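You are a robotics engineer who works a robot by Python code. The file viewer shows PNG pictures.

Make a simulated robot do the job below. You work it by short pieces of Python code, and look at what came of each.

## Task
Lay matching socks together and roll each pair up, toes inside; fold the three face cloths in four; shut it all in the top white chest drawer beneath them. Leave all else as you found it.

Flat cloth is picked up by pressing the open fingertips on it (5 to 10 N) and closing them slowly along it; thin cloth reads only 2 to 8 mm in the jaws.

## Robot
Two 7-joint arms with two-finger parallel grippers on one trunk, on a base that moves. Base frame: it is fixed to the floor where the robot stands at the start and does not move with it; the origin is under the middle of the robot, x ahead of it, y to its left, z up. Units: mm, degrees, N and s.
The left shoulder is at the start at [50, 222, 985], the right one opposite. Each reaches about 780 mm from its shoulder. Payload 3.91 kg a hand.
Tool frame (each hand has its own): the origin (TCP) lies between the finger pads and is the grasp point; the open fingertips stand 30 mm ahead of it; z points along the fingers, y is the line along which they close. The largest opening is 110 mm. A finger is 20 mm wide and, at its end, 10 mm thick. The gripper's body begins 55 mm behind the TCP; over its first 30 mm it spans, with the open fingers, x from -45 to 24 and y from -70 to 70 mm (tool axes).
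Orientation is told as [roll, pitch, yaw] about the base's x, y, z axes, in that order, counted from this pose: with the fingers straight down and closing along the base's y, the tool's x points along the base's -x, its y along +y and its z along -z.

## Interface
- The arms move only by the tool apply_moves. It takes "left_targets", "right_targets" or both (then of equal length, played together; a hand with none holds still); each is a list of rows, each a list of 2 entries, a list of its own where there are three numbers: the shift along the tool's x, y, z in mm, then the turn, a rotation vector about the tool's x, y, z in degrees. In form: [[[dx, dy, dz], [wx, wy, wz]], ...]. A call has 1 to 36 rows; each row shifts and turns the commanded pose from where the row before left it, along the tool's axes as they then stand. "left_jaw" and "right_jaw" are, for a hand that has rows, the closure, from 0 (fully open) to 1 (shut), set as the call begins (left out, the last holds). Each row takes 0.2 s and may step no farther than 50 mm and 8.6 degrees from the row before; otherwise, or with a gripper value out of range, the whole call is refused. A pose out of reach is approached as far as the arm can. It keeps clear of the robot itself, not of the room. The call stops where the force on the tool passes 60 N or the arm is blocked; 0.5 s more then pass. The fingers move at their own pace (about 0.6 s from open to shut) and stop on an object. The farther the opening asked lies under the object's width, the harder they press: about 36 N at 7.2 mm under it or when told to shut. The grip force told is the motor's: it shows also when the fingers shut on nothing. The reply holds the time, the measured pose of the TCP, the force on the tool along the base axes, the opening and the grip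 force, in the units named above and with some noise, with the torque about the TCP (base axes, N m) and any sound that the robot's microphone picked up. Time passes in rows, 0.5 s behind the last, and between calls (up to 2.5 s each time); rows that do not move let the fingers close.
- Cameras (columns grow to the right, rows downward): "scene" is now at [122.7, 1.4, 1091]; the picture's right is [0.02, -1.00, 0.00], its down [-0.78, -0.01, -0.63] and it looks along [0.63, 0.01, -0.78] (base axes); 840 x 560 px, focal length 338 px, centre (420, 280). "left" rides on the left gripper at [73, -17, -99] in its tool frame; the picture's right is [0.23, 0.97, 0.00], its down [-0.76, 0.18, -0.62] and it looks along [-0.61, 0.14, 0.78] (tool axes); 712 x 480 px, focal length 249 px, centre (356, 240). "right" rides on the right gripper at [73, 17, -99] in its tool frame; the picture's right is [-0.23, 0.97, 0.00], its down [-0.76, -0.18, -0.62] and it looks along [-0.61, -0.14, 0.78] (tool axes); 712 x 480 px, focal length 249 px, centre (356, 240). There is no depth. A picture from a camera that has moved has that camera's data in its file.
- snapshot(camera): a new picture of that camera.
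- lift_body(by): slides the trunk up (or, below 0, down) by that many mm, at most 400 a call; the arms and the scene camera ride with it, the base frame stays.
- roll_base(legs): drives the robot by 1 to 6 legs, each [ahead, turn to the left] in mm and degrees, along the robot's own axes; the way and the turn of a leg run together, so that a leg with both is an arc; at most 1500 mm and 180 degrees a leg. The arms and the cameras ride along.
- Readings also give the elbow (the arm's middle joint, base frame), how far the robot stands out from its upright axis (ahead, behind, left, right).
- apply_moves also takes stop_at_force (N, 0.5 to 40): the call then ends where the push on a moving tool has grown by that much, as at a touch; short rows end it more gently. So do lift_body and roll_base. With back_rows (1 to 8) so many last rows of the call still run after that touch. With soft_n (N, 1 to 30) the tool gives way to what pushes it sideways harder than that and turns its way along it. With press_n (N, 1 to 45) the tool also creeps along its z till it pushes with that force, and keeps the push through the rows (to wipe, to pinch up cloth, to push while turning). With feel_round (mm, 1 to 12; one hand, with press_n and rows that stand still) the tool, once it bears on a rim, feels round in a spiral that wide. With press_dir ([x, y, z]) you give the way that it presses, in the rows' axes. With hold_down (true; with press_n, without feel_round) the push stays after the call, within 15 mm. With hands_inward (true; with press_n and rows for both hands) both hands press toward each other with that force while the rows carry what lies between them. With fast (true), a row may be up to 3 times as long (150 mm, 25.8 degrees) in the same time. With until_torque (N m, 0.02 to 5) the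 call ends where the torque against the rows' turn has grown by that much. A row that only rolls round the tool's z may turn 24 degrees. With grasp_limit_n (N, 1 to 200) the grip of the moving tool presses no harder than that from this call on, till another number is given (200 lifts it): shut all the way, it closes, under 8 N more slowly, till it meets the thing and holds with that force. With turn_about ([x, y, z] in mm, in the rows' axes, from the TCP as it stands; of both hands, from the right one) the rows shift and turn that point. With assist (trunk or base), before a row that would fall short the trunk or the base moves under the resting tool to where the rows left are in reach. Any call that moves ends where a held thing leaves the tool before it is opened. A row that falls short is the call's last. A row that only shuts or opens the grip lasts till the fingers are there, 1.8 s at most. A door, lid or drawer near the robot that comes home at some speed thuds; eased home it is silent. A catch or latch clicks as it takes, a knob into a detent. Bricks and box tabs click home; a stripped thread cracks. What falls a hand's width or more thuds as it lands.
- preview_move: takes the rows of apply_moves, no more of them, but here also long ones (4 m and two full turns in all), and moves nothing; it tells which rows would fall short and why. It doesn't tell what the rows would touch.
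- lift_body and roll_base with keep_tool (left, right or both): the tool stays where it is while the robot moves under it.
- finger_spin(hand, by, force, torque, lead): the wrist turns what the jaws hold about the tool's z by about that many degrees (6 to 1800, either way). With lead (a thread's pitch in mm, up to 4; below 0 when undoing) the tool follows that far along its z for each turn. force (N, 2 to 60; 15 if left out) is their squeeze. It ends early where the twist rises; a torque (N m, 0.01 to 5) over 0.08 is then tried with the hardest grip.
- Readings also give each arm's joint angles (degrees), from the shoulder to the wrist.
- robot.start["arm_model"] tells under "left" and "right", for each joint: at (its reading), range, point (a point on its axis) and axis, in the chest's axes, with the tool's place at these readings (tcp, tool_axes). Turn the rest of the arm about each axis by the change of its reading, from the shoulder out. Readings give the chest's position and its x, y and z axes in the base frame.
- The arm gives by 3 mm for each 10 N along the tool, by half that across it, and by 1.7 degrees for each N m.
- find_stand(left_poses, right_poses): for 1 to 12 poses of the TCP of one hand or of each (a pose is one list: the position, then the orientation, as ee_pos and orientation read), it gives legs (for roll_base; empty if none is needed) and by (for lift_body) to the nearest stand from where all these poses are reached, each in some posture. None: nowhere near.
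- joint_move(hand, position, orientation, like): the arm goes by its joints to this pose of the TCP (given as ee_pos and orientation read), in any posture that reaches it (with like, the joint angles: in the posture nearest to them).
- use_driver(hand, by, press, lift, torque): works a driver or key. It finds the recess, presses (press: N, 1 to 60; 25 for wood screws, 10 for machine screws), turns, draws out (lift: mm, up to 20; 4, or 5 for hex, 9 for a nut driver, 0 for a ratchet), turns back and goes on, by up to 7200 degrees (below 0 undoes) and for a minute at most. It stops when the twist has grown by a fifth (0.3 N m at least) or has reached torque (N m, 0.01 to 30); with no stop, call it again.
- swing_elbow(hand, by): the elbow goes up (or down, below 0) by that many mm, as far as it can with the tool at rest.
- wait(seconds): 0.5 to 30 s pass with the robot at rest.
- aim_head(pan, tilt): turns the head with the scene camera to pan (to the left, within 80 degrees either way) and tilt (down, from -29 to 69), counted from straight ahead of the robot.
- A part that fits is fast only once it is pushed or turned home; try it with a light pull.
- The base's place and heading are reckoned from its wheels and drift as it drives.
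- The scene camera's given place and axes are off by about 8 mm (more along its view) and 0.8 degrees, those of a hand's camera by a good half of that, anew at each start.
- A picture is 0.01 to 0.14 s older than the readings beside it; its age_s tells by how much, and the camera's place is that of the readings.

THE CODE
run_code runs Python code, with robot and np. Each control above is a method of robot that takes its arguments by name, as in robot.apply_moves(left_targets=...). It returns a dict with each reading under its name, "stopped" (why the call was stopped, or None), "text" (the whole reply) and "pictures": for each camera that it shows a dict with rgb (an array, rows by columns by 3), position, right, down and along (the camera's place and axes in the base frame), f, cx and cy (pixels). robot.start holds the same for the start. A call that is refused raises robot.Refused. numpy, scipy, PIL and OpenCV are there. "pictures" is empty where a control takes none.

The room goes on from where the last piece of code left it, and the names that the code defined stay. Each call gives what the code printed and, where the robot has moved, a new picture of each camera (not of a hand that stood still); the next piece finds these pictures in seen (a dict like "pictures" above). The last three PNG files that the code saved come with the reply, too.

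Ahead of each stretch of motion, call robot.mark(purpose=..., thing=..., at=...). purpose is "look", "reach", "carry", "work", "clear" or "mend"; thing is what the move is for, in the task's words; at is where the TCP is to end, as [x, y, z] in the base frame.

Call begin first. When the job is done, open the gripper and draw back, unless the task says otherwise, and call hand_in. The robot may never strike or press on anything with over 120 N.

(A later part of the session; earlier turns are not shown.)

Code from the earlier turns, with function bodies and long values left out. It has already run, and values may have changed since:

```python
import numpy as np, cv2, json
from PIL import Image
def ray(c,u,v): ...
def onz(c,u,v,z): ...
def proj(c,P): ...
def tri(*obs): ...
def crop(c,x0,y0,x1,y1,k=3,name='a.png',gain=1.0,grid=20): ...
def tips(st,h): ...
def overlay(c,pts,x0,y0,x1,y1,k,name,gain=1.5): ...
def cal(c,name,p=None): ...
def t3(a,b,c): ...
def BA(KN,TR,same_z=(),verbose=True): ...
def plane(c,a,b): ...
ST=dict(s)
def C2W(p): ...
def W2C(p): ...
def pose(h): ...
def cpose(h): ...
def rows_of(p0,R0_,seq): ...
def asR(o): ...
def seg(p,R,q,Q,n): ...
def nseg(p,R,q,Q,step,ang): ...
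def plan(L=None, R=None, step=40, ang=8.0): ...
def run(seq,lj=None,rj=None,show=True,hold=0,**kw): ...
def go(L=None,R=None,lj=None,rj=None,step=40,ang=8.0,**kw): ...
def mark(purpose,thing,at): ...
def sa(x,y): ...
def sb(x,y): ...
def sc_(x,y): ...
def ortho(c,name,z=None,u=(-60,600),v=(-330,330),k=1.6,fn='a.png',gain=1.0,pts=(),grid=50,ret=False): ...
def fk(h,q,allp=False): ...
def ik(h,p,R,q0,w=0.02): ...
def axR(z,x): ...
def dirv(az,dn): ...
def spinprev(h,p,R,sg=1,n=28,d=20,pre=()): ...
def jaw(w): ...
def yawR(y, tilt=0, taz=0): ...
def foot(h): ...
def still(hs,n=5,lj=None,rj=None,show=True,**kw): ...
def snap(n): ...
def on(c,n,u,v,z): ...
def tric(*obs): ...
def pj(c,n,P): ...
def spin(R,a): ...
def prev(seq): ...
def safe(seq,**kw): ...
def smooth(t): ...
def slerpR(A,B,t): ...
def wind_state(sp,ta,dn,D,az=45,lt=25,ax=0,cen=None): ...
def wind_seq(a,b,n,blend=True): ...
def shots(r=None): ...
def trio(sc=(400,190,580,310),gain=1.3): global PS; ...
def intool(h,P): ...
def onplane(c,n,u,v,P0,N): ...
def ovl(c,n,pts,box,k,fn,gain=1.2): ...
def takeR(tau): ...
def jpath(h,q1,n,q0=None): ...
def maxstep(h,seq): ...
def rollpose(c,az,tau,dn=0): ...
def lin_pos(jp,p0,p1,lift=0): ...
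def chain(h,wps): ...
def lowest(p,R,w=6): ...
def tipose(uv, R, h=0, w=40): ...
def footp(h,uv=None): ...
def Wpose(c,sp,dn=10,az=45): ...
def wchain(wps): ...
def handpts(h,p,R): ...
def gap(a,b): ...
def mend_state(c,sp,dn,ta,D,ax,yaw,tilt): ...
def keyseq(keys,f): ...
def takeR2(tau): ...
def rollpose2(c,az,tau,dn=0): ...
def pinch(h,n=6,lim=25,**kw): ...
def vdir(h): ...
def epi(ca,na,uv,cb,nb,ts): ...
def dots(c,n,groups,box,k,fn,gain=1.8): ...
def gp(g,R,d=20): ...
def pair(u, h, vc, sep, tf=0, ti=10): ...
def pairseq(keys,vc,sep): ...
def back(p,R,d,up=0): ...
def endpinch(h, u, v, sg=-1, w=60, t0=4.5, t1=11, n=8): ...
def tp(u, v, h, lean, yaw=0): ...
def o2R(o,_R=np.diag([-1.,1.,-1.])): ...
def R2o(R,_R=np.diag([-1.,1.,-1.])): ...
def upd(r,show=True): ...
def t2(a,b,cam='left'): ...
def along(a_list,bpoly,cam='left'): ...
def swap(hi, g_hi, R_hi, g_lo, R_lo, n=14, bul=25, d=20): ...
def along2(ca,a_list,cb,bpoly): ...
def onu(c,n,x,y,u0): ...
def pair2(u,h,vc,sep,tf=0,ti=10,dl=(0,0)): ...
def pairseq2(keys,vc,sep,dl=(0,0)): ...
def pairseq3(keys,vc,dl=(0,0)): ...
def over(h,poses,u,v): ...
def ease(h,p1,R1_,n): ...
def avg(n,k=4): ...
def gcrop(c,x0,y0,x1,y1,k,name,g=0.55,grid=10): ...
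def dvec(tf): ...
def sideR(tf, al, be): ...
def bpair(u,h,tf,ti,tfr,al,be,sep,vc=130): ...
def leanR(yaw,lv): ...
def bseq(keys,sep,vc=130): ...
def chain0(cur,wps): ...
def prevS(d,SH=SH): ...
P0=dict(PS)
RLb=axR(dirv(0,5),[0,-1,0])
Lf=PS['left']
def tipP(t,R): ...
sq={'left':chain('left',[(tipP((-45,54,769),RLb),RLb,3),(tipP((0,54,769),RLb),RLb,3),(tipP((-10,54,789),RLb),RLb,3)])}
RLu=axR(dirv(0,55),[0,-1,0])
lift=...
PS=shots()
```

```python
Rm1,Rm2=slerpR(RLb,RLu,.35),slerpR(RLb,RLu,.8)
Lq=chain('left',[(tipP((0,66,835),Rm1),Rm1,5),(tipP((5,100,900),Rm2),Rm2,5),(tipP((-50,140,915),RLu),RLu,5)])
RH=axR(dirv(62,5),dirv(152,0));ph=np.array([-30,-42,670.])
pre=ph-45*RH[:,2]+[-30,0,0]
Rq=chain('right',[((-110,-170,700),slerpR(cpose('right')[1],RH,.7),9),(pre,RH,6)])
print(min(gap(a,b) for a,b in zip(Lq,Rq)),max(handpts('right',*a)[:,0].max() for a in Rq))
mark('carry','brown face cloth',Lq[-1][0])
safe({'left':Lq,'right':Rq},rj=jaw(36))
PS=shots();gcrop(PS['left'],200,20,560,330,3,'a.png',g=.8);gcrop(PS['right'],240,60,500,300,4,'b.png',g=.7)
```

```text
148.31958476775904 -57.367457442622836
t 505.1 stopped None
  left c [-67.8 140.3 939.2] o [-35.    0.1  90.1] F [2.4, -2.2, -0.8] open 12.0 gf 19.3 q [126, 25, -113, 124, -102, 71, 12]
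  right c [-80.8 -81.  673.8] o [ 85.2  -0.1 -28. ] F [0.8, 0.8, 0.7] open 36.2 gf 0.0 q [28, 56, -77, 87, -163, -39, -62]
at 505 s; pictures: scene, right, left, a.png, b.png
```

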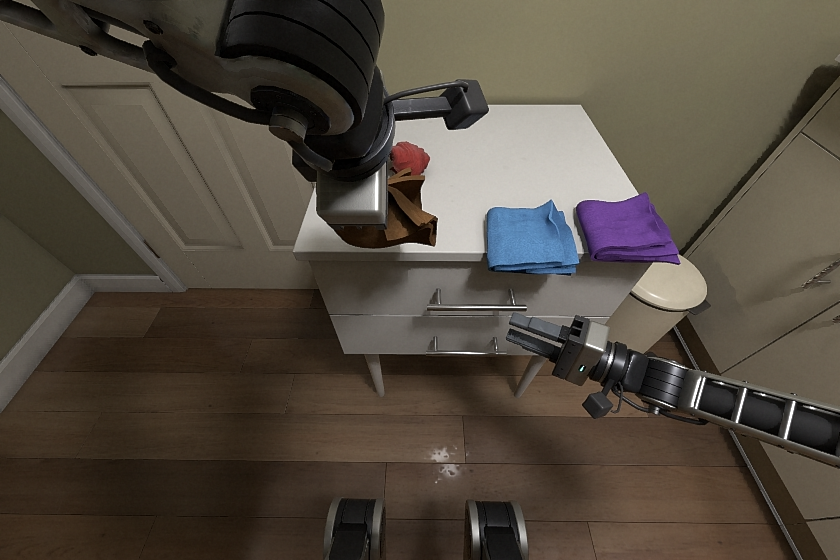

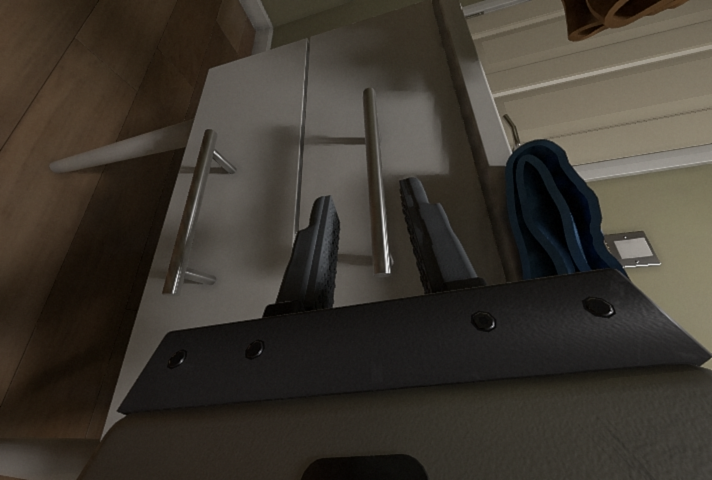

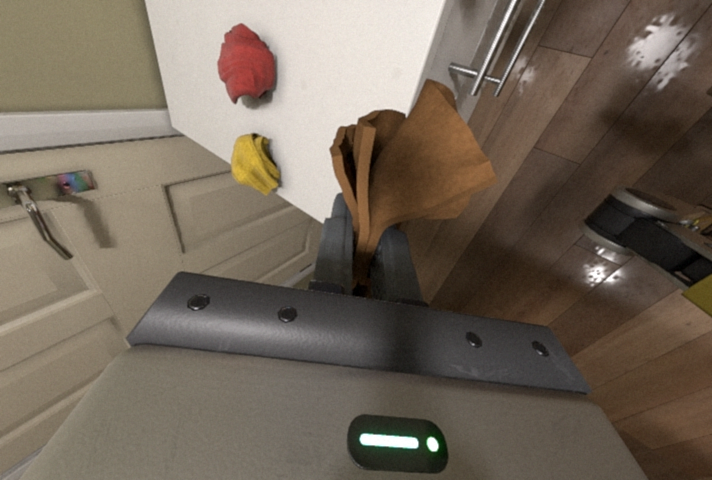

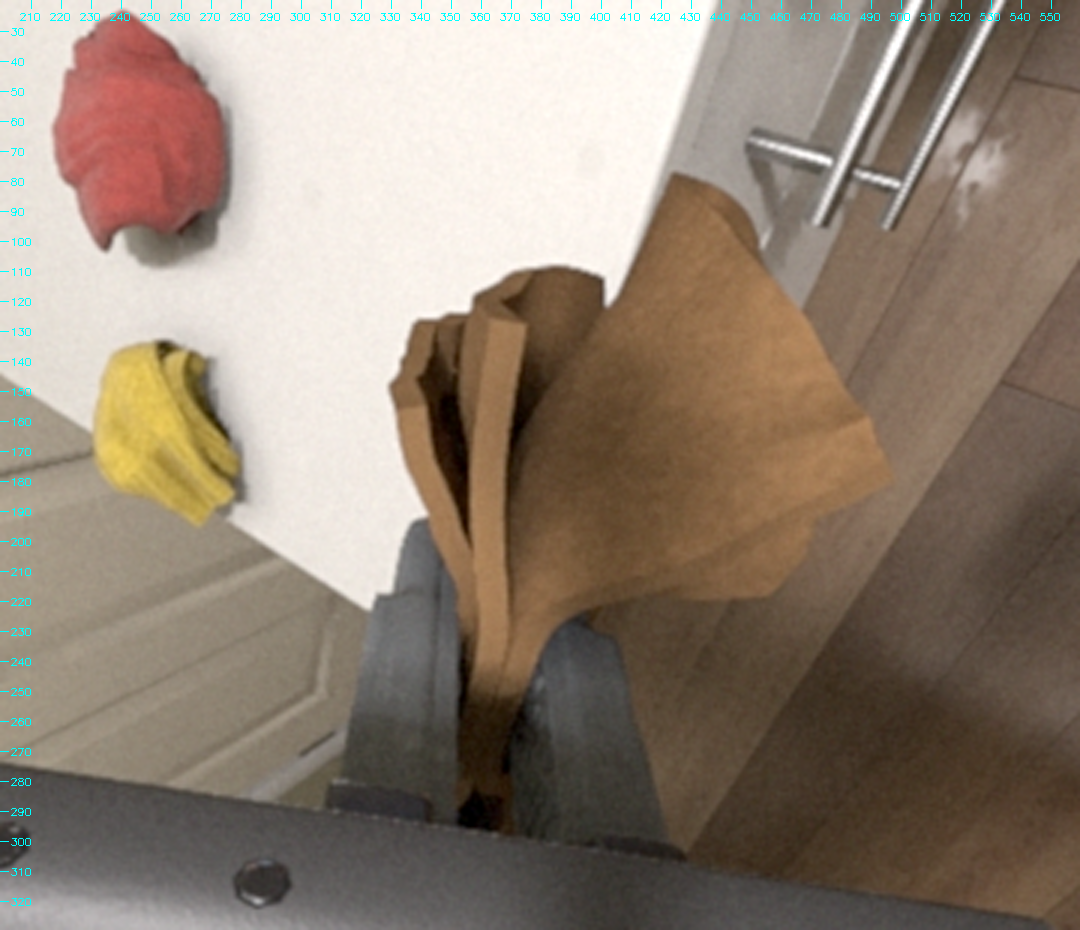

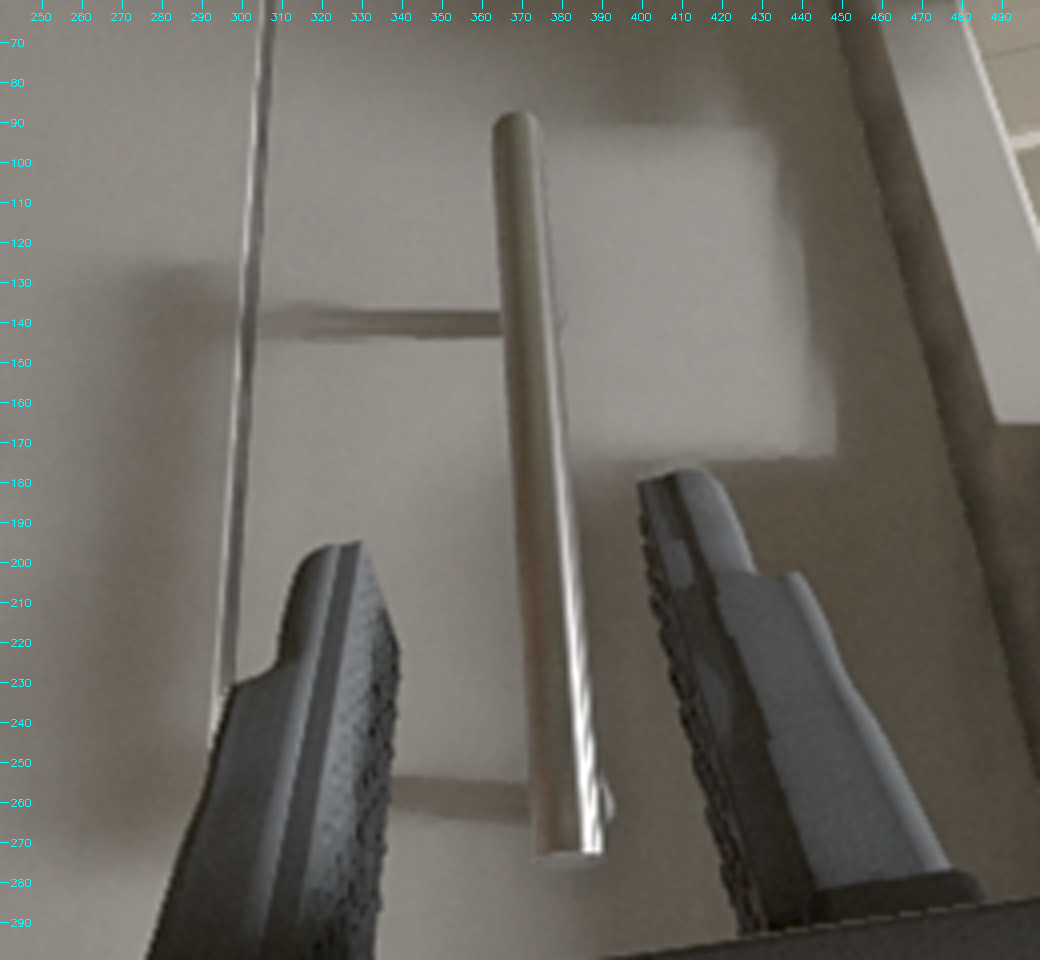

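```python
Sc,Lf,Rt=PS['scene'],PS['left'],PS['right']
a,e1=tric((Sc,'scene',526,308),(Rt,'right',381.5,275));b,e2=tric((Sc,'scene',427,307),(Rt,'right',369,89),(Lf,'left',473,93));print(a,e1,b,e2)
ph=a+(b-a)*(-42-a[1])/(b[1]-a[1]);print(ph)
assert abs(ph[0]+31)<6 and abs(ph[2]-670)<6
RH=axR(dirv(62,0),dirv(152,0));ph=ph+[-2,0,0]
P=handpts('right',ph,RH);print(P[:,0].max(),P[P[:,0]>-50][:,2].max())
sq={'right':chain('right',[(ph,RH,4)])}
print(prev({'right':sq['right']+seg(ph,RH,ph+[-285,0,0],RH,10)}))
mark('reach','top drawer',ph)
safe(sq,show=False)
r=still(['right'],5,rj=1,grasp_limit_n=60)
```

```text
[-30.7 -87.1 669.5] [0.4, 0.4] [-31.9  79.4 671.7] [1.4, 2.1, 2.8]
[-31.  -42.  670.1]
-10.103601615527229 740.128264566533
PREVIEW: right hand would fall short: row 13, 14 (row 13: the arm would meet the robot's body; short by 20.0 mm and 0.0 degrees; the last pose is in reach with the trunk moved by -100.0 mm; with assist the robot looks for a place from which the rows are in reach)
False
t 509.7 stopped None
  left c [-67.9 140.2 939.3] o [-35.    0.1  90.1] F [1.3, -1.9, -0.1] open 12.0 gf 18.9 q [126, 25, -113, 124, -102, 71, 12]
  right c [-33.  -42.5 671.9] o [ 90.    0.1 -27.8] F [-2.5, 1.0, 4.6] open 11.8 gf 35.4 q [41, 45, -90, 75, -150, -45, -68]
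at 510 s; pictures: scene, right
```

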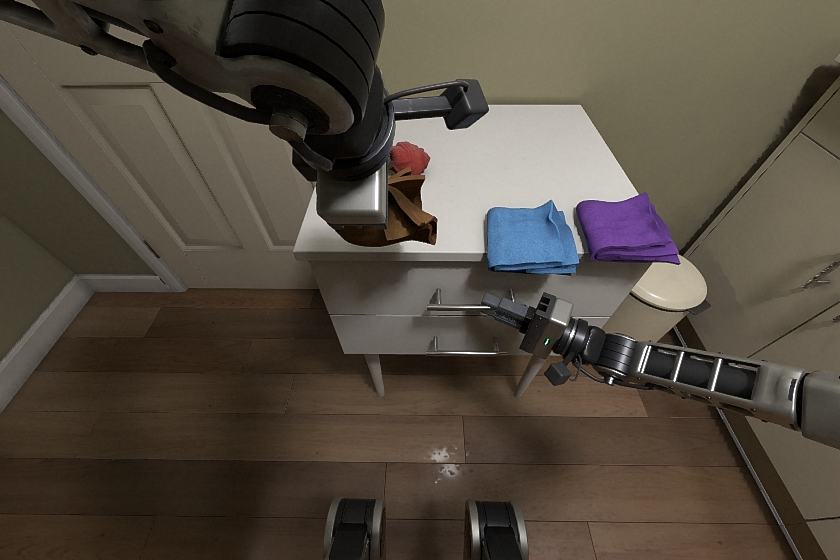

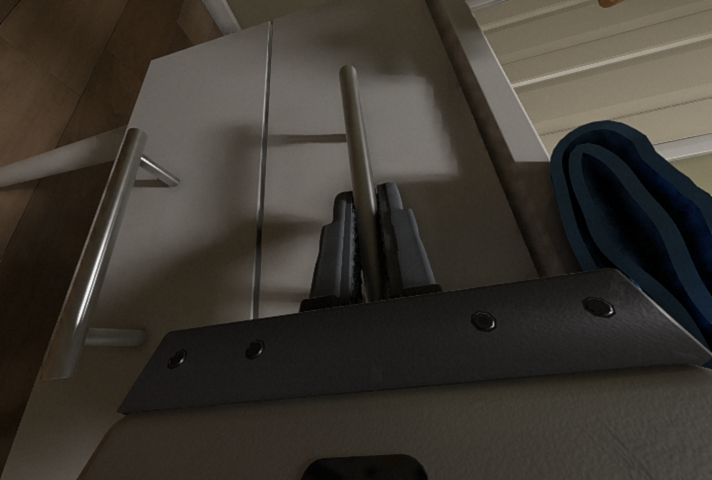

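```python
p,R=cpose('right')
mark('work','top drawer',p+[-245,0,0])
r=safe({'right':chain('right',[(p+[-10,0,0],R,3),(p+[-70,0,0],R,6)])},soft_n=8)
PS=shots();gcrop(PS['scene'],290,170,700,380,3,'a.png',g=.8)
```

```text
t 511.9 stopped None
  left c [-67.2 140.1 938.9] o [-35.    0.1  90.1] F [1.7, -1.6, -0.5] open 12.0 gf 18.9 q [126, 25, -113, 124, -102, 71, 12]
  right c [-95.4 -42.3 672. ] o [ 90.    0.  -28.5] F [13.4, 5.9, 0.0] open 11.8 gf 36.0 q [33, 52, -87, 88, -147, -42, -78]
at 512 s; pictures: scene, right, a.png
```

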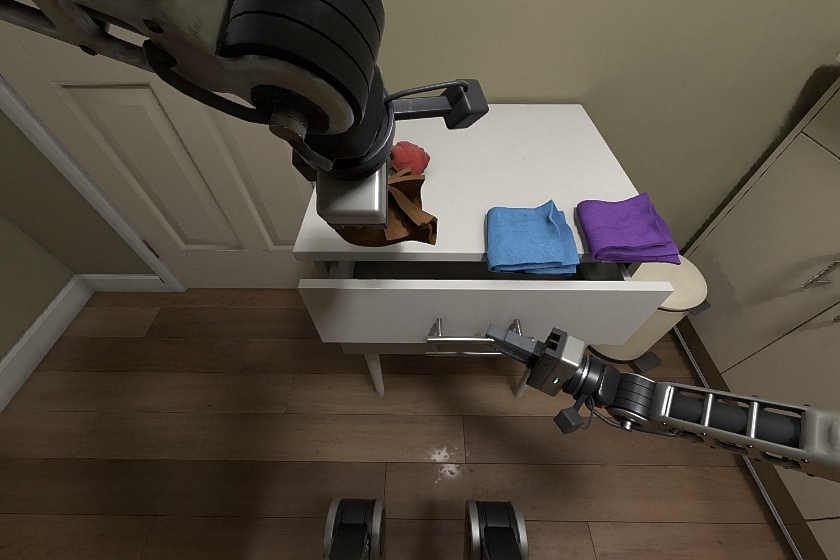

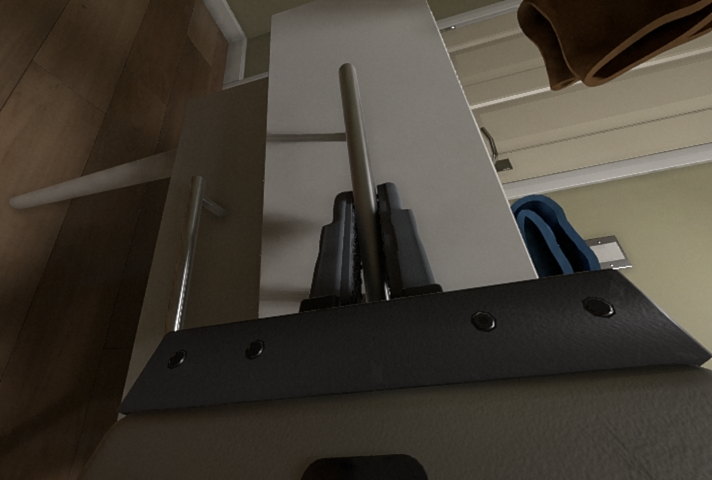

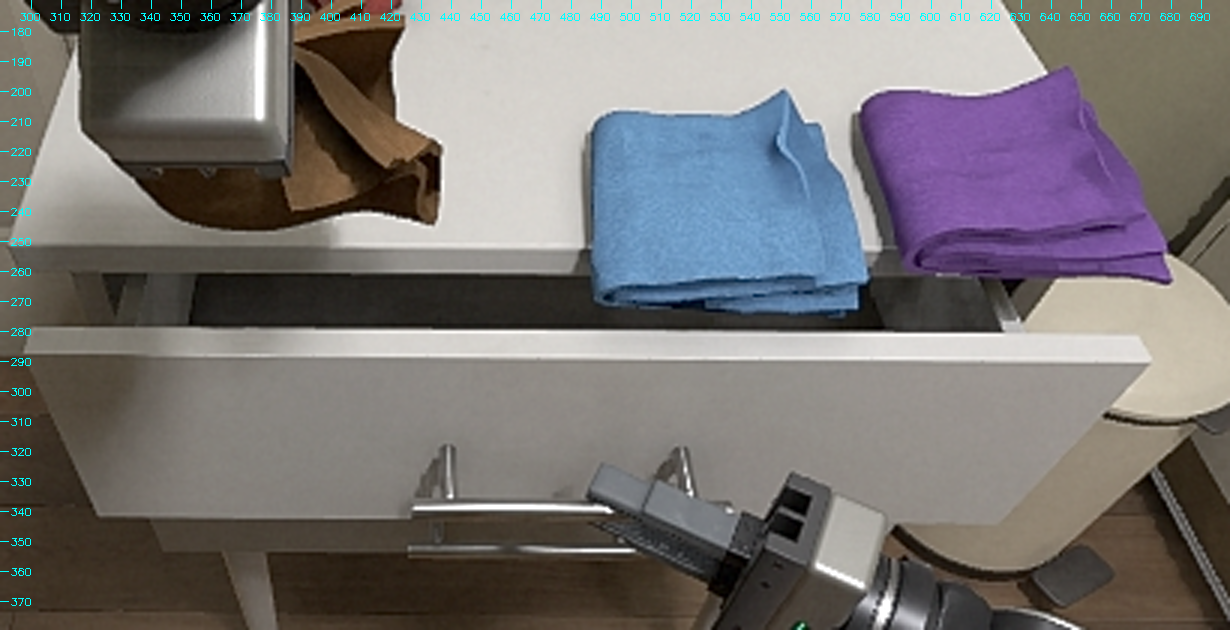

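```python
p,R=cpose('right')
for d in(225,210,195,180,165):
    sq={'right':chain('right',[(p+[-(d-30),0,0],R,10),(p+[-d,0,0],R,4)])}
    if prev(sq):break
print(d)
mark('work','top drawer',p+[-d,0,0])
r=safe(sq,soft_n=8)
PS=shots();gcrop(PS['scene'],240,170,760,480,2,'a.png',g=.7)
```

```text
PREVIEW: right hand would fall short: row 9, 10, 11, 12, 13, 14 (row 9: the arm would meet the robot's body; short by 7.0 mm and 0.0 degrees; the last pose is in reach with the trunk moved by -100.0 mm; with assist the robot looks for a place from which the rows are in reach)
PREVIEW: right hand would fall short: row 10, 11, 12, 13, 14 (row 10: the arm would meet the robot's body; short by 11.0 mm and 0.0 degrees; the last pose is in reach with the trunk moved by -100.0 mm; with assist the robot looks for a place from which the rows are in reach)
PREVIEW: right hand would fall short: row 11, 12, 13, 14 (row 11: the arm would meet the robot's body; short by 5.0 mm and 0.0 degrees; the last pose is in reach with the trunk moved by -100.0 mm; with assist the robot looks for a place from which the rows are in reach)
PREVIEW: right hand would fall short: row 13, 14 (row 13: the arm would meet the robot's body; short by 5.0 mm and 0.0 degrees; the last pose is in reach with the trunk moved by -100.0 mm; with assist the robot looks for a place from which the rows are in reach)
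165
t 515.7 stopped None
  left c [-67.3 140.4 938.8] o [-35.    0.1  90.1] F [2.1, -1.3, -0.4] open 12.0 gf 19.2 q [126, 25, -113, 124, -102, 71, 12]
  right c [-261.3  -42.1  672.1] o [ 90.   -0.1 -28.4] F [12.1, 8.1, 0.6] open 11.8 gf 36.1 q [10, 62, -86, 107, -143, -45, -103]
at 516 s; pictures: scene, right, a.png
```

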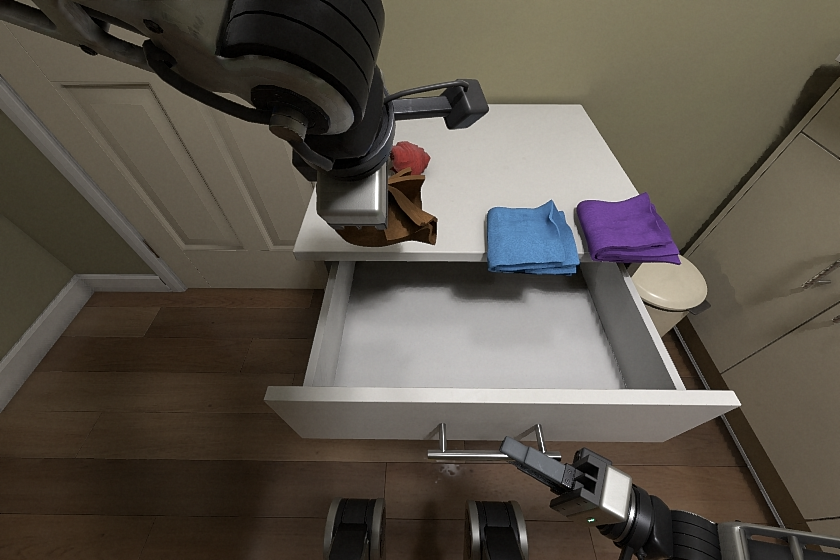

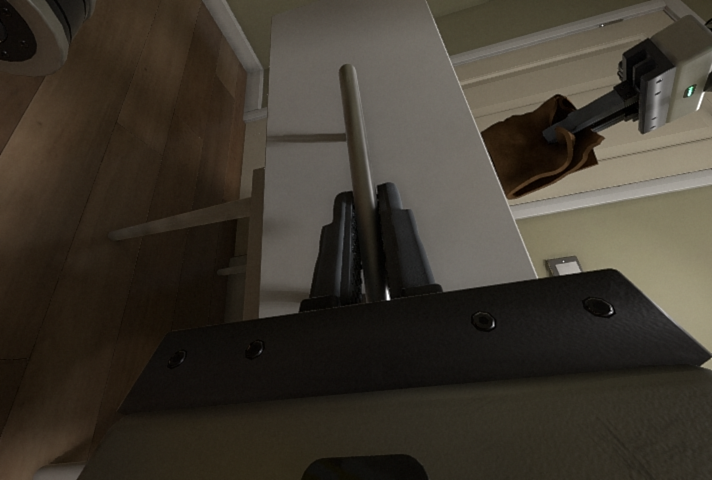

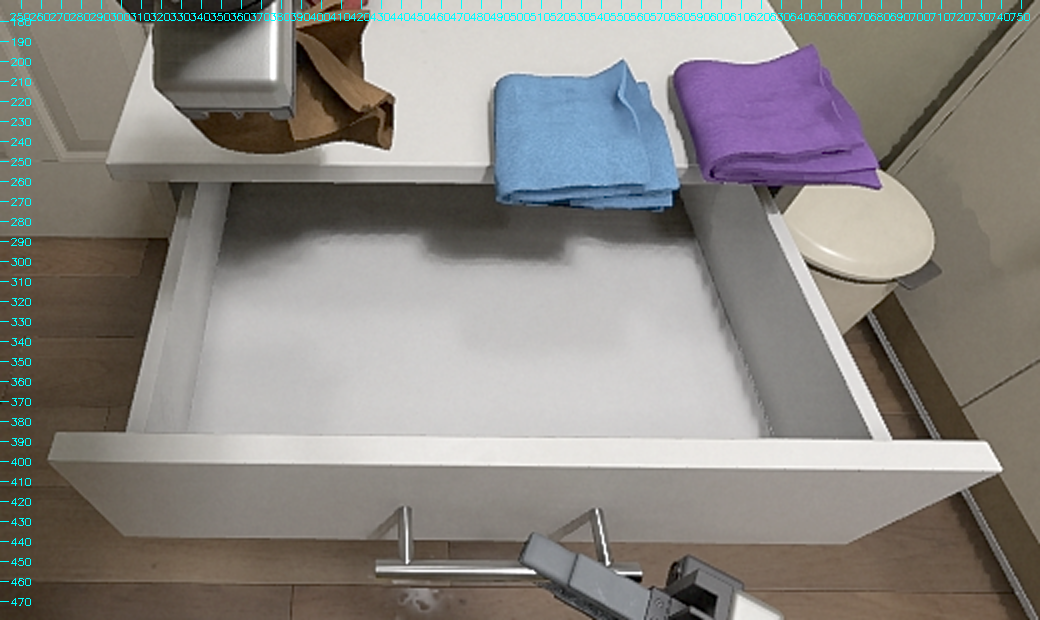

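```python
Sc=avg('scene');Lf=PS['left']
gcrop(Sc,290,250,400,410,6,'a.png',g=.8);gcrop(Sc,570,250,750,420,6,'b.png',g=.8)
Image.fromarray(PS['left']['rgb']).save('c.png')
for z in(590,600,610,620): print(z,[on(Sc,'scene',*uv,z).round() for uv in[(352,275),(334,383),(585,280),(626,387)]])
for z in(715,730,745): print(z,[on(Sc,'scene',*uv,z).round() for uv in[(336,265),(314,385),(621,266),(676,389)]])
print([on(Sc,'scene',*uv,755).round() for uv in[(268,386.5),(734,390.5),(264,400),(741,404)]])
```

```text
590 [array([107., 242., 590.]), array([-133.,  239.,  590.]), array([  97., -253.,  590.]), array([-135., -254.,  590.])]
600 [array([ 99., 239., 600.]), array([-137.,  236.,  600.]), array([  88., -247.,  600.]), array([-139., -248.,  600.])]
610 [array([ 90., 236., 610.]), array([-141.,  233.,  610.]), array([  80., -241.,  610.]), array([-143., -242.,  610.])]
620 [array([ 82., 233., 620.]), array([-145.,  230.,  620.]), array([  72., -235.,  620.]), array([-147., -236.,  620.])]
715 [array([ 25., 237., 715.]), array([-186.,  230.,  715.]), array([  26., -247.,  715.]), array([-187., -241.,  715.])]
730 [array([ 11., 232., 730.]), array([-192.,  225.,  730.]), array([  12., -235.,  730.]), array([-193., -230.,  730.])]
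745 [array([ -2., 226., 745.]), array([-198.,  220.,  745.]), array([  -1., -224.,  745.]), array([-198., -219.,  745.])]
[array([-205.,  271.,  755.]), array([-204., -278.,  755.]), array([-221.,  271.,  755.]), array([-219., -277.,  755.])]
at 516 s; pictures: a.png, b.png, c.png
```

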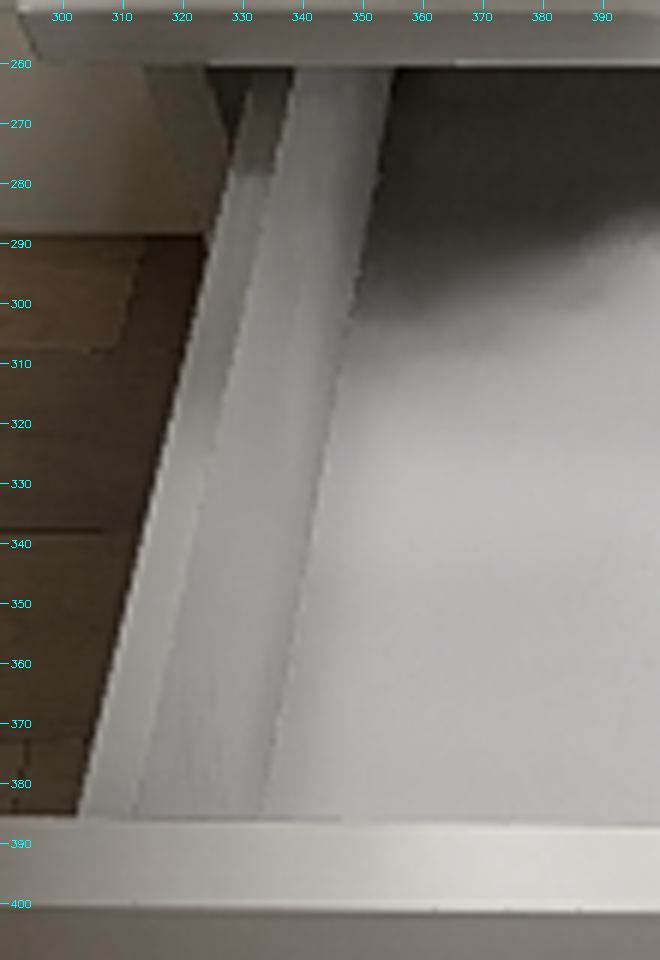

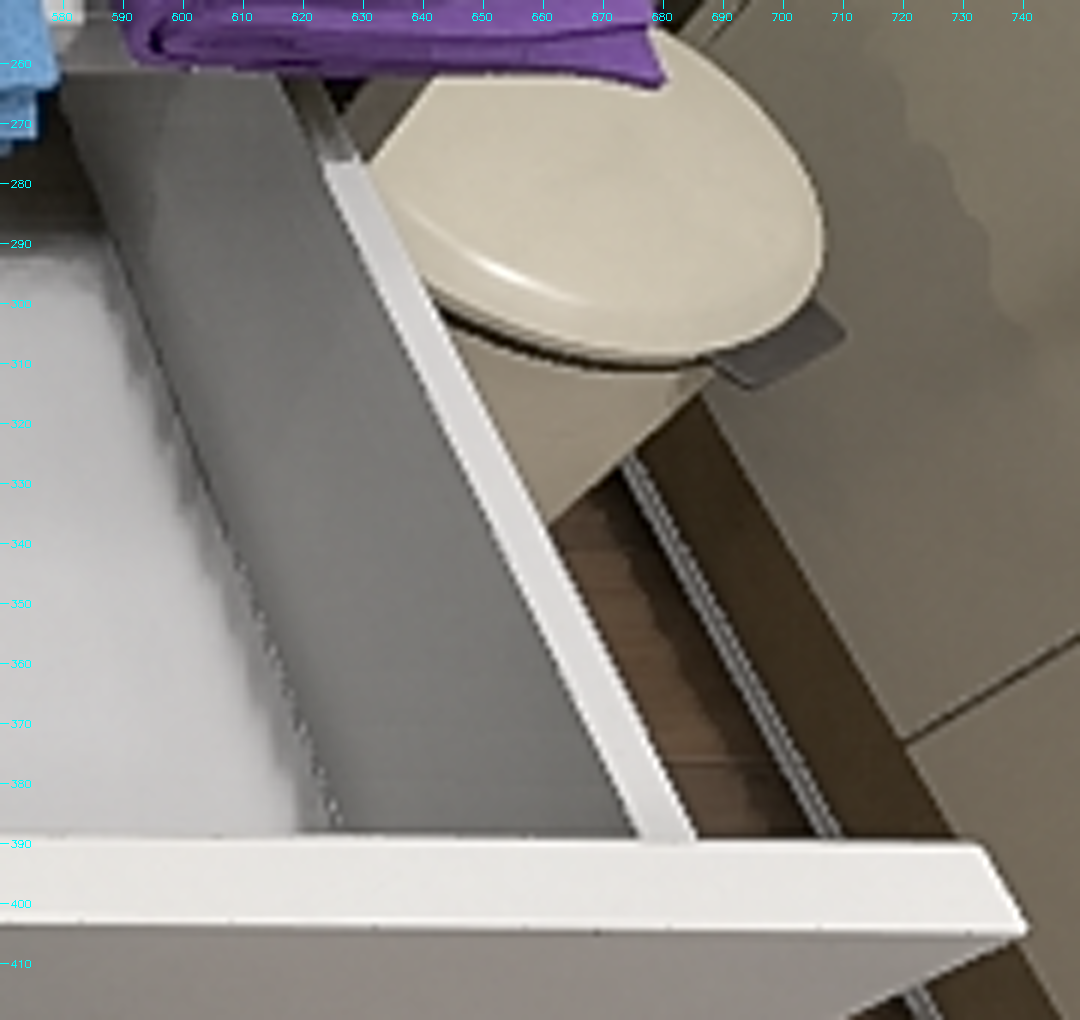

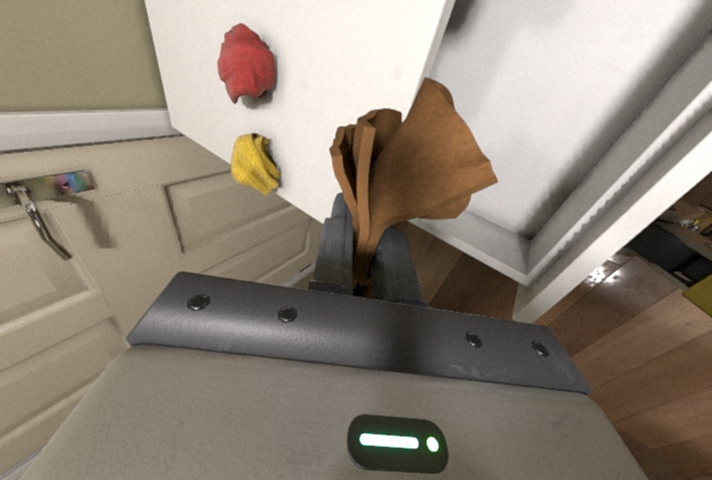

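```python
Lf=avg('left');gcrop(Lf,430,130,660,330,5,'a.png',g=1.3)
for uv in[(530,241),(527,275),(470,213),(440,238)]:
    print(uv,[onplane(Lf,'left',*uv,(0,v0,0),np.array([0,1.,0])).round() for v0 in(228,233,238)])
for uv in[(600,160),(680,65)]: print(uv,[on(Lf,'left',*uv,z).round() for z in(600,610,620)])
```

```text
(530, 241) [array([-187.,  228.,  623.]), array([-190.,  233.,  611.]), array([-192.,  238.,  599.])]
(527, 275) [array([-189.,  228.,  721.]), array([-192.,  233.,  711.]), array([-194.,  238.,  702.])]
(470, 213) [array([-96., 228., 628.]), array([-95., 233., 615.]), array([-95., 238., 603.])]
(440, 238) [array([-83., 228., 742.]), array([-83., 233., 734.]), array([-82., 238., 725.])]
(600, 160) [array([-193.,  106.,  600.]), array([-191.,  105.,  610.]), array([-189.,  104.,  620.])]
(680, 65) [array([-193.,    7.,  600.]), array([-191.,    8.,  610.]), array([-189.,   10.,  620.])]
at 516 s; pictures: a.png
```

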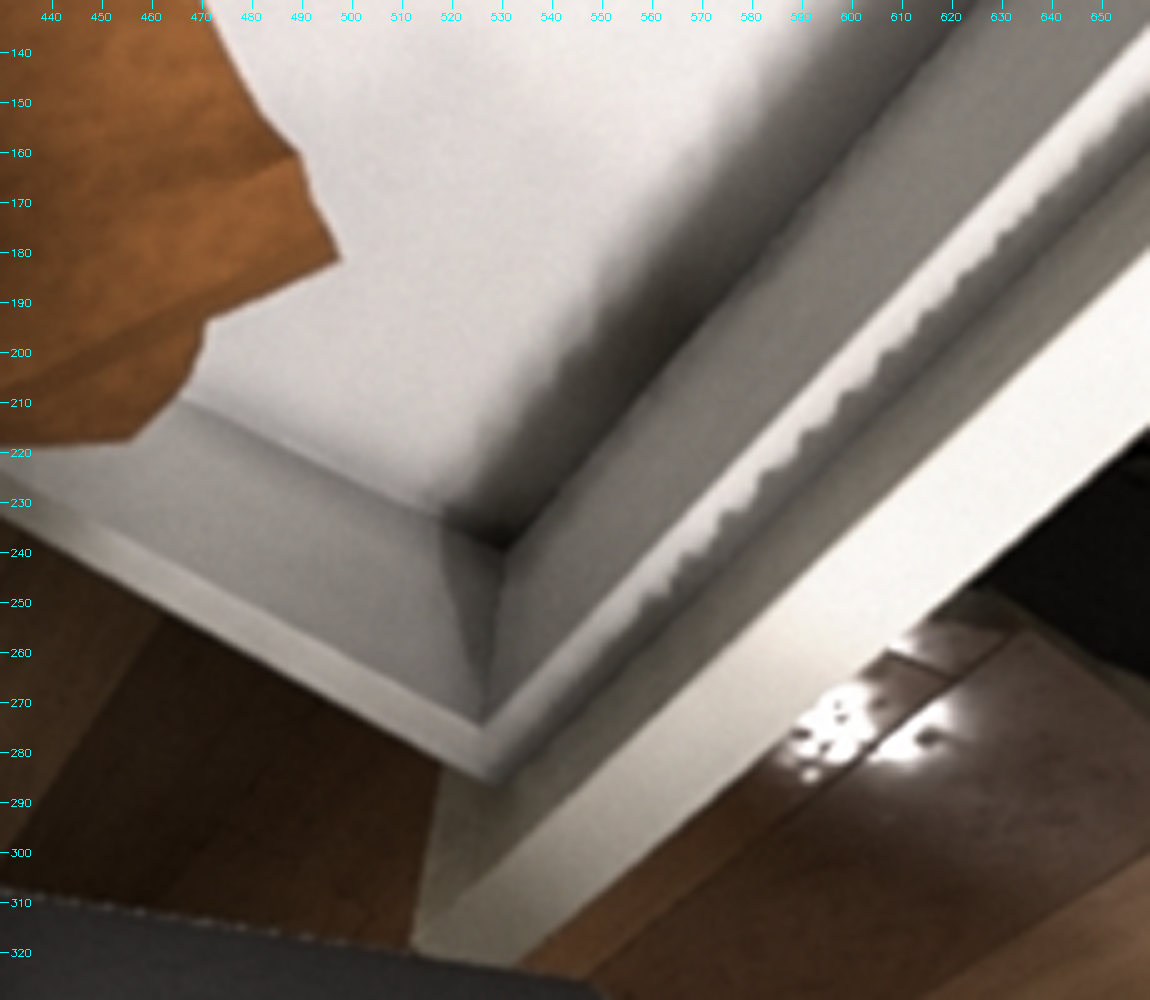

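```python
p,R=cpose('right')
mark('work','top drawer',p+[-55,0,0])
r=upd(robot.lift_body(by=-95,keep_tool='both'))
p,R=cpose('right')
for d in(60,50,40,30):
    sq={'right':chain('right',[(p+[-d,0,0],R,6)])}
    if prev(sq):break
print(d)
r=safe(sq,soft_n=8,stop_at_force=22)
PS=shots()
```

```text
t 517.9 stopped None
  left c [-67.  140.4 939.1] o [-35.    0.1  90.2] F [1.1, -0.5, 0.3] open 12.0 gf 18.9 q [135, 27, -106, 117, -87, 76, -1]
  right c [-262.1  -42.   672.1] o [ 90.    0.  -28.1] F [12.7, 8.1, 0.3] open 11.8 gf 36.6 q [10, 75, -82, 128, -137, -37, -107]
60
t 518.5 stopped None
  left c [-67.2 140.4 938.8] o [-35.    0.2  90.1] F [1.0, -0.6, 0.3] open 12.0 gf 18.9 q [135, 27, -106, 117, -87, 76, -1]
  right c [-269.3  -42.   672.1] o [ 90.   -0.1 -28.1] F [11.6, 9.7, -0.4] open 11.8 gf 35.7 q [9, 76, -83, 128, -137, -38, -108]
   right hand out of reach, approached as far as the arm can: row 1 (row 1: the arm would meet the robot's body; short by 3.0 mm and 0.0 degrees)
at 519 s; pictures: scene, right
```

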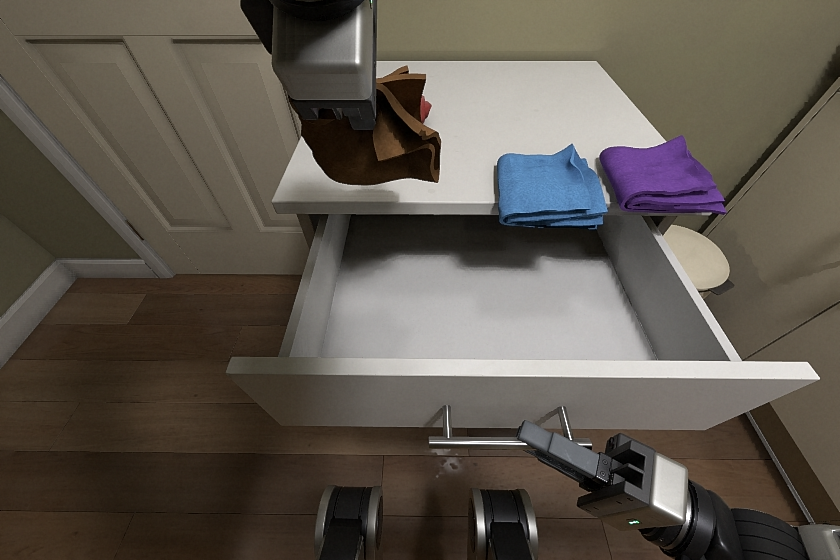

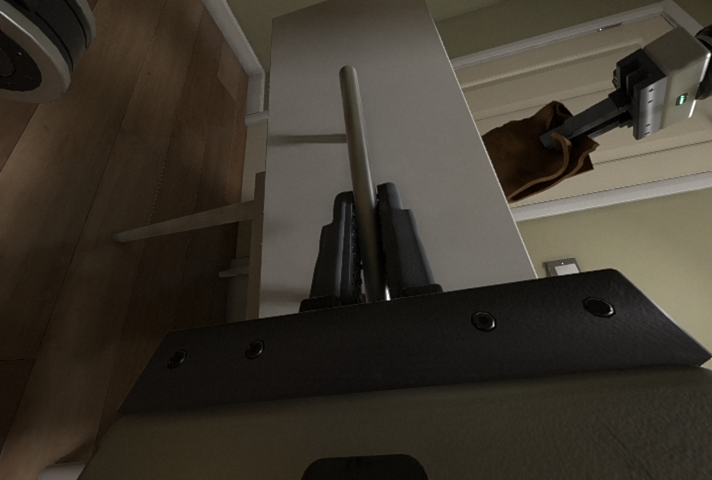

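```python
p,R=cpose('right')
sq={'right':chain('right',[(p+[-48,0,0],R,5)])}
r=safe(sq,stop_at_force=22)
```

```text
t 520.8 stopped None
  left c [-67.2 140.4 938.7] o [-35.    0.1  90.1] F [1.0, -0.6, 0.3] open 12.0 gf 19.3 q [135, 27, -106, 117, -87, 76, -1]
  right c [-317.2  -42.   672.1] o [ 90.   -0.1 -28.2] F [14.2, 9.3, 1.0] open 11.8 gf 36.4 q [3, 77, -86, 130, -138, -42, -116]
at 521 s; pictures: scene, right
```

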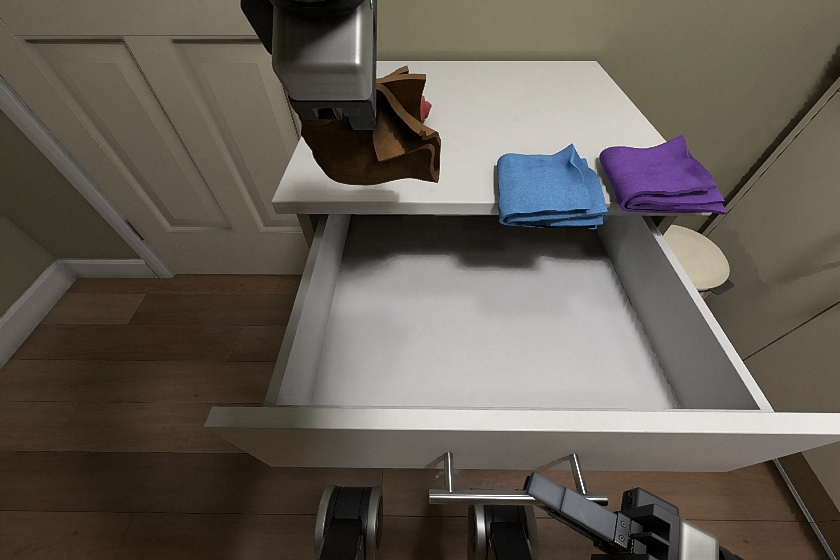

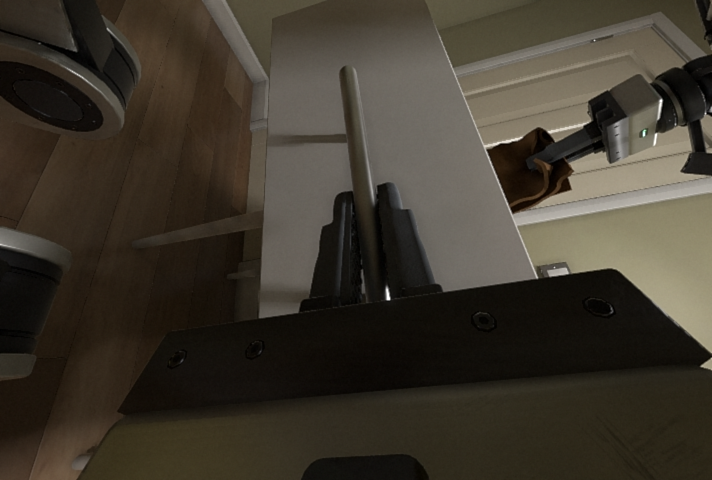

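```python
p,R=cpose('right')
sq={'right':chain('right',[(p,R,2),(p+[-12,-45,0],R,2),(p+[-14,-100,0],R,2),(p+[-12,-125,35],R,2)])}
mark('clear','top drawer',p+[-12,-125,130])
r=safe(sq,rj=jaw(36))
print(handpts('right',*cpose('right'))[:,0].max())
r=upd(robot.lift_body(by=100,keep_tool='left'))
```

```text
t 524.4 stopped None
  left c [-67.7 140.2 938.9] o [-35.    0.1  90.1] F [1.1, -1.4, -0.1] open 12.0 gf 19.2 q [135, 27, -106, 117, -87, 76, -1]
  right c [-334.  -169.4  706.3] o [ 89.7   0.  -27.9] F [0.1, 1.8, 0.3] open 35.8 gf 0.0 q [-37, 103, -54, 124, -143, -71, -106]
-311.08570455277663
t 526.4 stopped None
  left c [-67.4 140.1 938.5] o [-35.    0.1  90.2] F [2.8, -1.4, -0.8] open 12.0 gf 19.4 q [126, 24, -115, 124, -104, 70, 13]
  right c [-334.3 -169.2  805.8] o [ 89.9   0.  -28. ] F [-0.8, 1.0, -1.1] open 35.8 gf 0.0 q [-37, 102, -54, 124, -143, -71, -106]
at 526 s; pictures: scene, right
```

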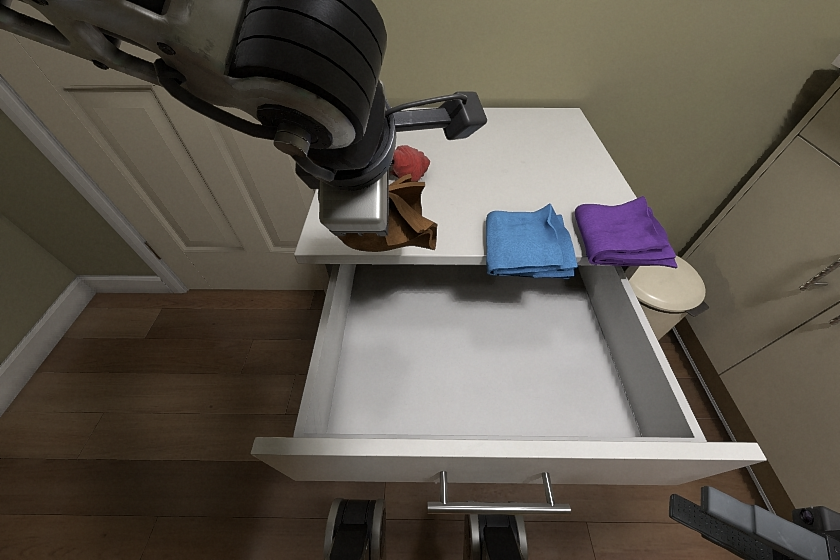

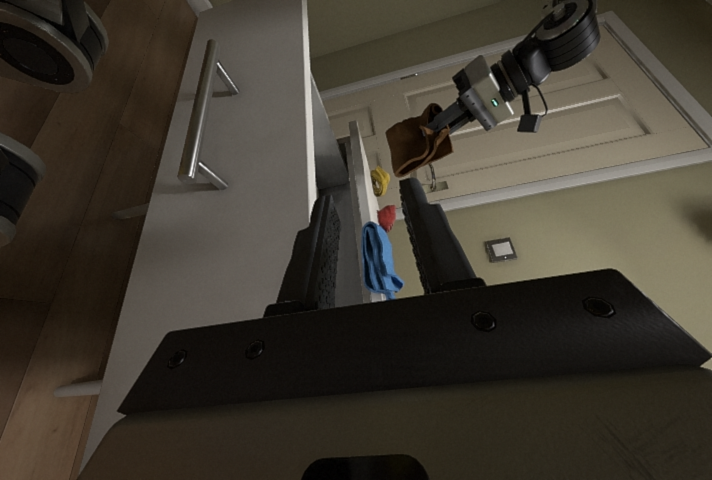

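```python
ZF=610
BOX={'panel':((-277,-260),(-278,272),(587,757)),'fwall':((-260,-247),(-253,245),(600,720)),'lwall':((-260,10),(232,245),(600,725)),'rwall':((-260,10),(-253,-240),(600,725)),'slab':((-6,492),(-289,286),(757,780)),'handle':((-322,-277),(-88,82),(663,678))}
def boxd(P):
    out={}
    for k,b in BOX.items():
        b=np.array(b,float);out[k]=np.linalg.norm(np.maximum(0,np.maximum(b[:,0]-P,P-b[:,1])),axis=1).min()
    return out
def hp2(h,p,R,w=14):
    cy=-17 if h=='left' else 17
    g=lambda xs,ys,zs,n=6:[(x,y,z) for x in np.linspace(*xs,n) for y in np.linspace(*ys,2*n) for z in np.linspace(*zs,n)]
    pts=g((-45,24),(-70,70),(-110,-55))+g((52,96),(cy-22,cy+22),(-125,-78),4)+g((-10,10),(-w/2-10,w/2+10),(-55,30))+[(48*np.cos(a),48*np.sin(a),z) for a in np.linspace(0,6.28,16) for z in np.linspace(-240,-110,10)]
    return p+np.array(pts)@R.T
def clr(h,seq,w=14):
    d=[boxd(hp2(h,*a,w)) for a in seq];return {k:int(min(x[k] for x in d)) for k in BOX}
def armclr(h,seq):
    q=np.array(ST[h+'_joint angles'],float);m=1e9
    for p,R in seq:
        q=ik(h,p,R,q,w=.05)[0];pts=fk(h,q,True)[2];P=np.concatenate([np.linspace(pts[1],pts[3],8),np.linspace(pts[3],pts[5],8)]);m=min(m,min(boxd(P).values()))
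    return int(m),q.round(),pts[3].round()
def lean(h,t,az=0): return axR(dirv(az,90-t),dirv(az+(-90 if h=='left' else 90),0))
def dk(h,v,keys): return [(tipP((u,v,ZF+hh),lean(h,t)),lean(h,t),n) for u,hh,t,n in keys]
VB=150
Lq=chain('left',dk('left',VB,[(-58,210,30,4),(-52,105,26,5),(-46,74,25,3),(-64,52,25,3),(-85,32,27,3)]))
RRb=lean('right',70)
Rq=chain('right',[((-315,-170,850),axR(dirv(60,8),dirv(150,0)),2),((-200,-150,860),axR(dirv(38,20),dirv(128,0)),7),((-130,-95,830),axR(dirv(10,22),dirv(100,0)),5),(tipP((-68,-72,790),RRb),RRb,4)])
print(len(Lq),len(Rq),maxstep('right',Rq),clr('left',Lq),clr('right',Rq,90),armclr('left',Lq),armclr('right',Rq),min(gap(a,b) for a,b in zip(Lq,Rq)))
print(prev({'left':Lq,'right':Rq}))
```

```text
18 18 (np.float64(24.114878767644665), np.float64(5.613982803830154)) {'panel': 49, 'fwall': 39, 'lwall': 37, 'rwall': 294, 'slab': 16, 'handle': 95} {'panel': 29, 'fwall': 57, 'lwall': 229, 'rwall': 65, 'slab': 61, 'handle': 107} (110, array([  89.,   16., -133.,  112., -141.,   62.,   32.]), array([-144.,  367., 1024.])) (108, array([  56.,   49., -104.,  137.,  -25.,  -91., -170.]), array([-270., -355.,  923.])) 53.923836861021776
PREVIEW: right hand would fall short: row 7, 8, 9, 10, 11, 12, 13, 14, 15, 16, 17 (row 7: joint 4 at its end (1 is at the shoulder); short by 17.0 mm and 4.0 degrees; another posture of the arm reaches the last pose; with assist the robot looks for a place from which the rows are in reach)
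False
at 527 s; pictures: scene
```

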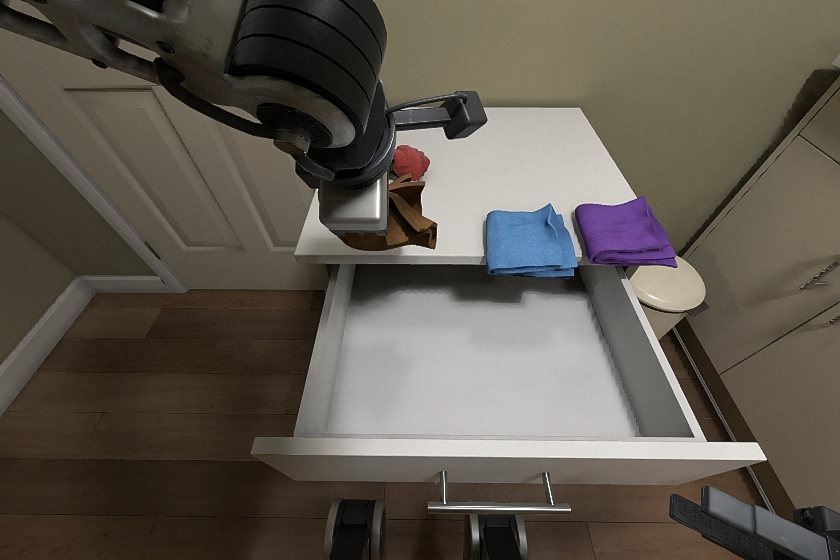

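```python
import inspect
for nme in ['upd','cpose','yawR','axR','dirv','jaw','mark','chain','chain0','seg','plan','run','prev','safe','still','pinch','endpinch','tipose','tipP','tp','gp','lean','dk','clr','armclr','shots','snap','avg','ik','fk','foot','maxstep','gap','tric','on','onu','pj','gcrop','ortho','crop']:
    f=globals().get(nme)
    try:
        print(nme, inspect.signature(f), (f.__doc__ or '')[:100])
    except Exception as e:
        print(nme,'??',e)
print(BOX)
print(ST.keys())
PS=shots()
for k,c in PS.items():
    from PIL import Image
    Image.fromarray(c['rgb']).save(f'/tmp/{k}.png')
```

```text
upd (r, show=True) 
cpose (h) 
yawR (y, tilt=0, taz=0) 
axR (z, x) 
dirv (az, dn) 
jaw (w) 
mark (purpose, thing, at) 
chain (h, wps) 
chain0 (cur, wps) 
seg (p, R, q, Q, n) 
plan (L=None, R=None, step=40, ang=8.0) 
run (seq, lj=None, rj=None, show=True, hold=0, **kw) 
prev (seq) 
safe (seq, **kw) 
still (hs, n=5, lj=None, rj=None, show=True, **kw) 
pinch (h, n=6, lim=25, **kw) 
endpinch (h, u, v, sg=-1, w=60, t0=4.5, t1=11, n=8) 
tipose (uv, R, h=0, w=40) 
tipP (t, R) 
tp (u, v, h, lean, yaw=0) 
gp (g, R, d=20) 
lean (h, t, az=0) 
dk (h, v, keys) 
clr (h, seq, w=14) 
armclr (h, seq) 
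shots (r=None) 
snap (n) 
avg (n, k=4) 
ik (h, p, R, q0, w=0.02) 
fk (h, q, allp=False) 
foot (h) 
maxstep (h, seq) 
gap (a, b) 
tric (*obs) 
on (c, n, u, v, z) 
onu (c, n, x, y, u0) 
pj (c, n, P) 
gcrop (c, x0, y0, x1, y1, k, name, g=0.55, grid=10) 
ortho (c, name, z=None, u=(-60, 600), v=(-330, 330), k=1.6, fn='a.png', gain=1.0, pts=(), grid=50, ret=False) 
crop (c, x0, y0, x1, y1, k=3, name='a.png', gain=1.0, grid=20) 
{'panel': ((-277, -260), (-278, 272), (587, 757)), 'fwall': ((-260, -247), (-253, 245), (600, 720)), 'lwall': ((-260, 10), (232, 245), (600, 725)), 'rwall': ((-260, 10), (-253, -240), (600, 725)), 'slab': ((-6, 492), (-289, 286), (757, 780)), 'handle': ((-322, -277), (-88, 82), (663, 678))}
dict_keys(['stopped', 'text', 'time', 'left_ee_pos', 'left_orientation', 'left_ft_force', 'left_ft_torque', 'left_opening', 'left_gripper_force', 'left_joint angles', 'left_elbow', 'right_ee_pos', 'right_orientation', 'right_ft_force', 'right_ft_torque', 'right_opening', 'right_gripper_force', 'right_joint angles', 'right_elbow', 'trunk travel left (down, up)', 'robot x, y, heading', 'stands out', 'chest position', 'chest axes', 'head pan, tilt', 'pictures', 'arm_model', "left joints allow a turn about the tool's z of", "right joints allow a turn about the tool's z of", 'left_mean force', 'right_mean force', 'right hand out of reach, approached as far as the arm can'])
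at 527 s; pictures: scene.png, left.png, right.png
```

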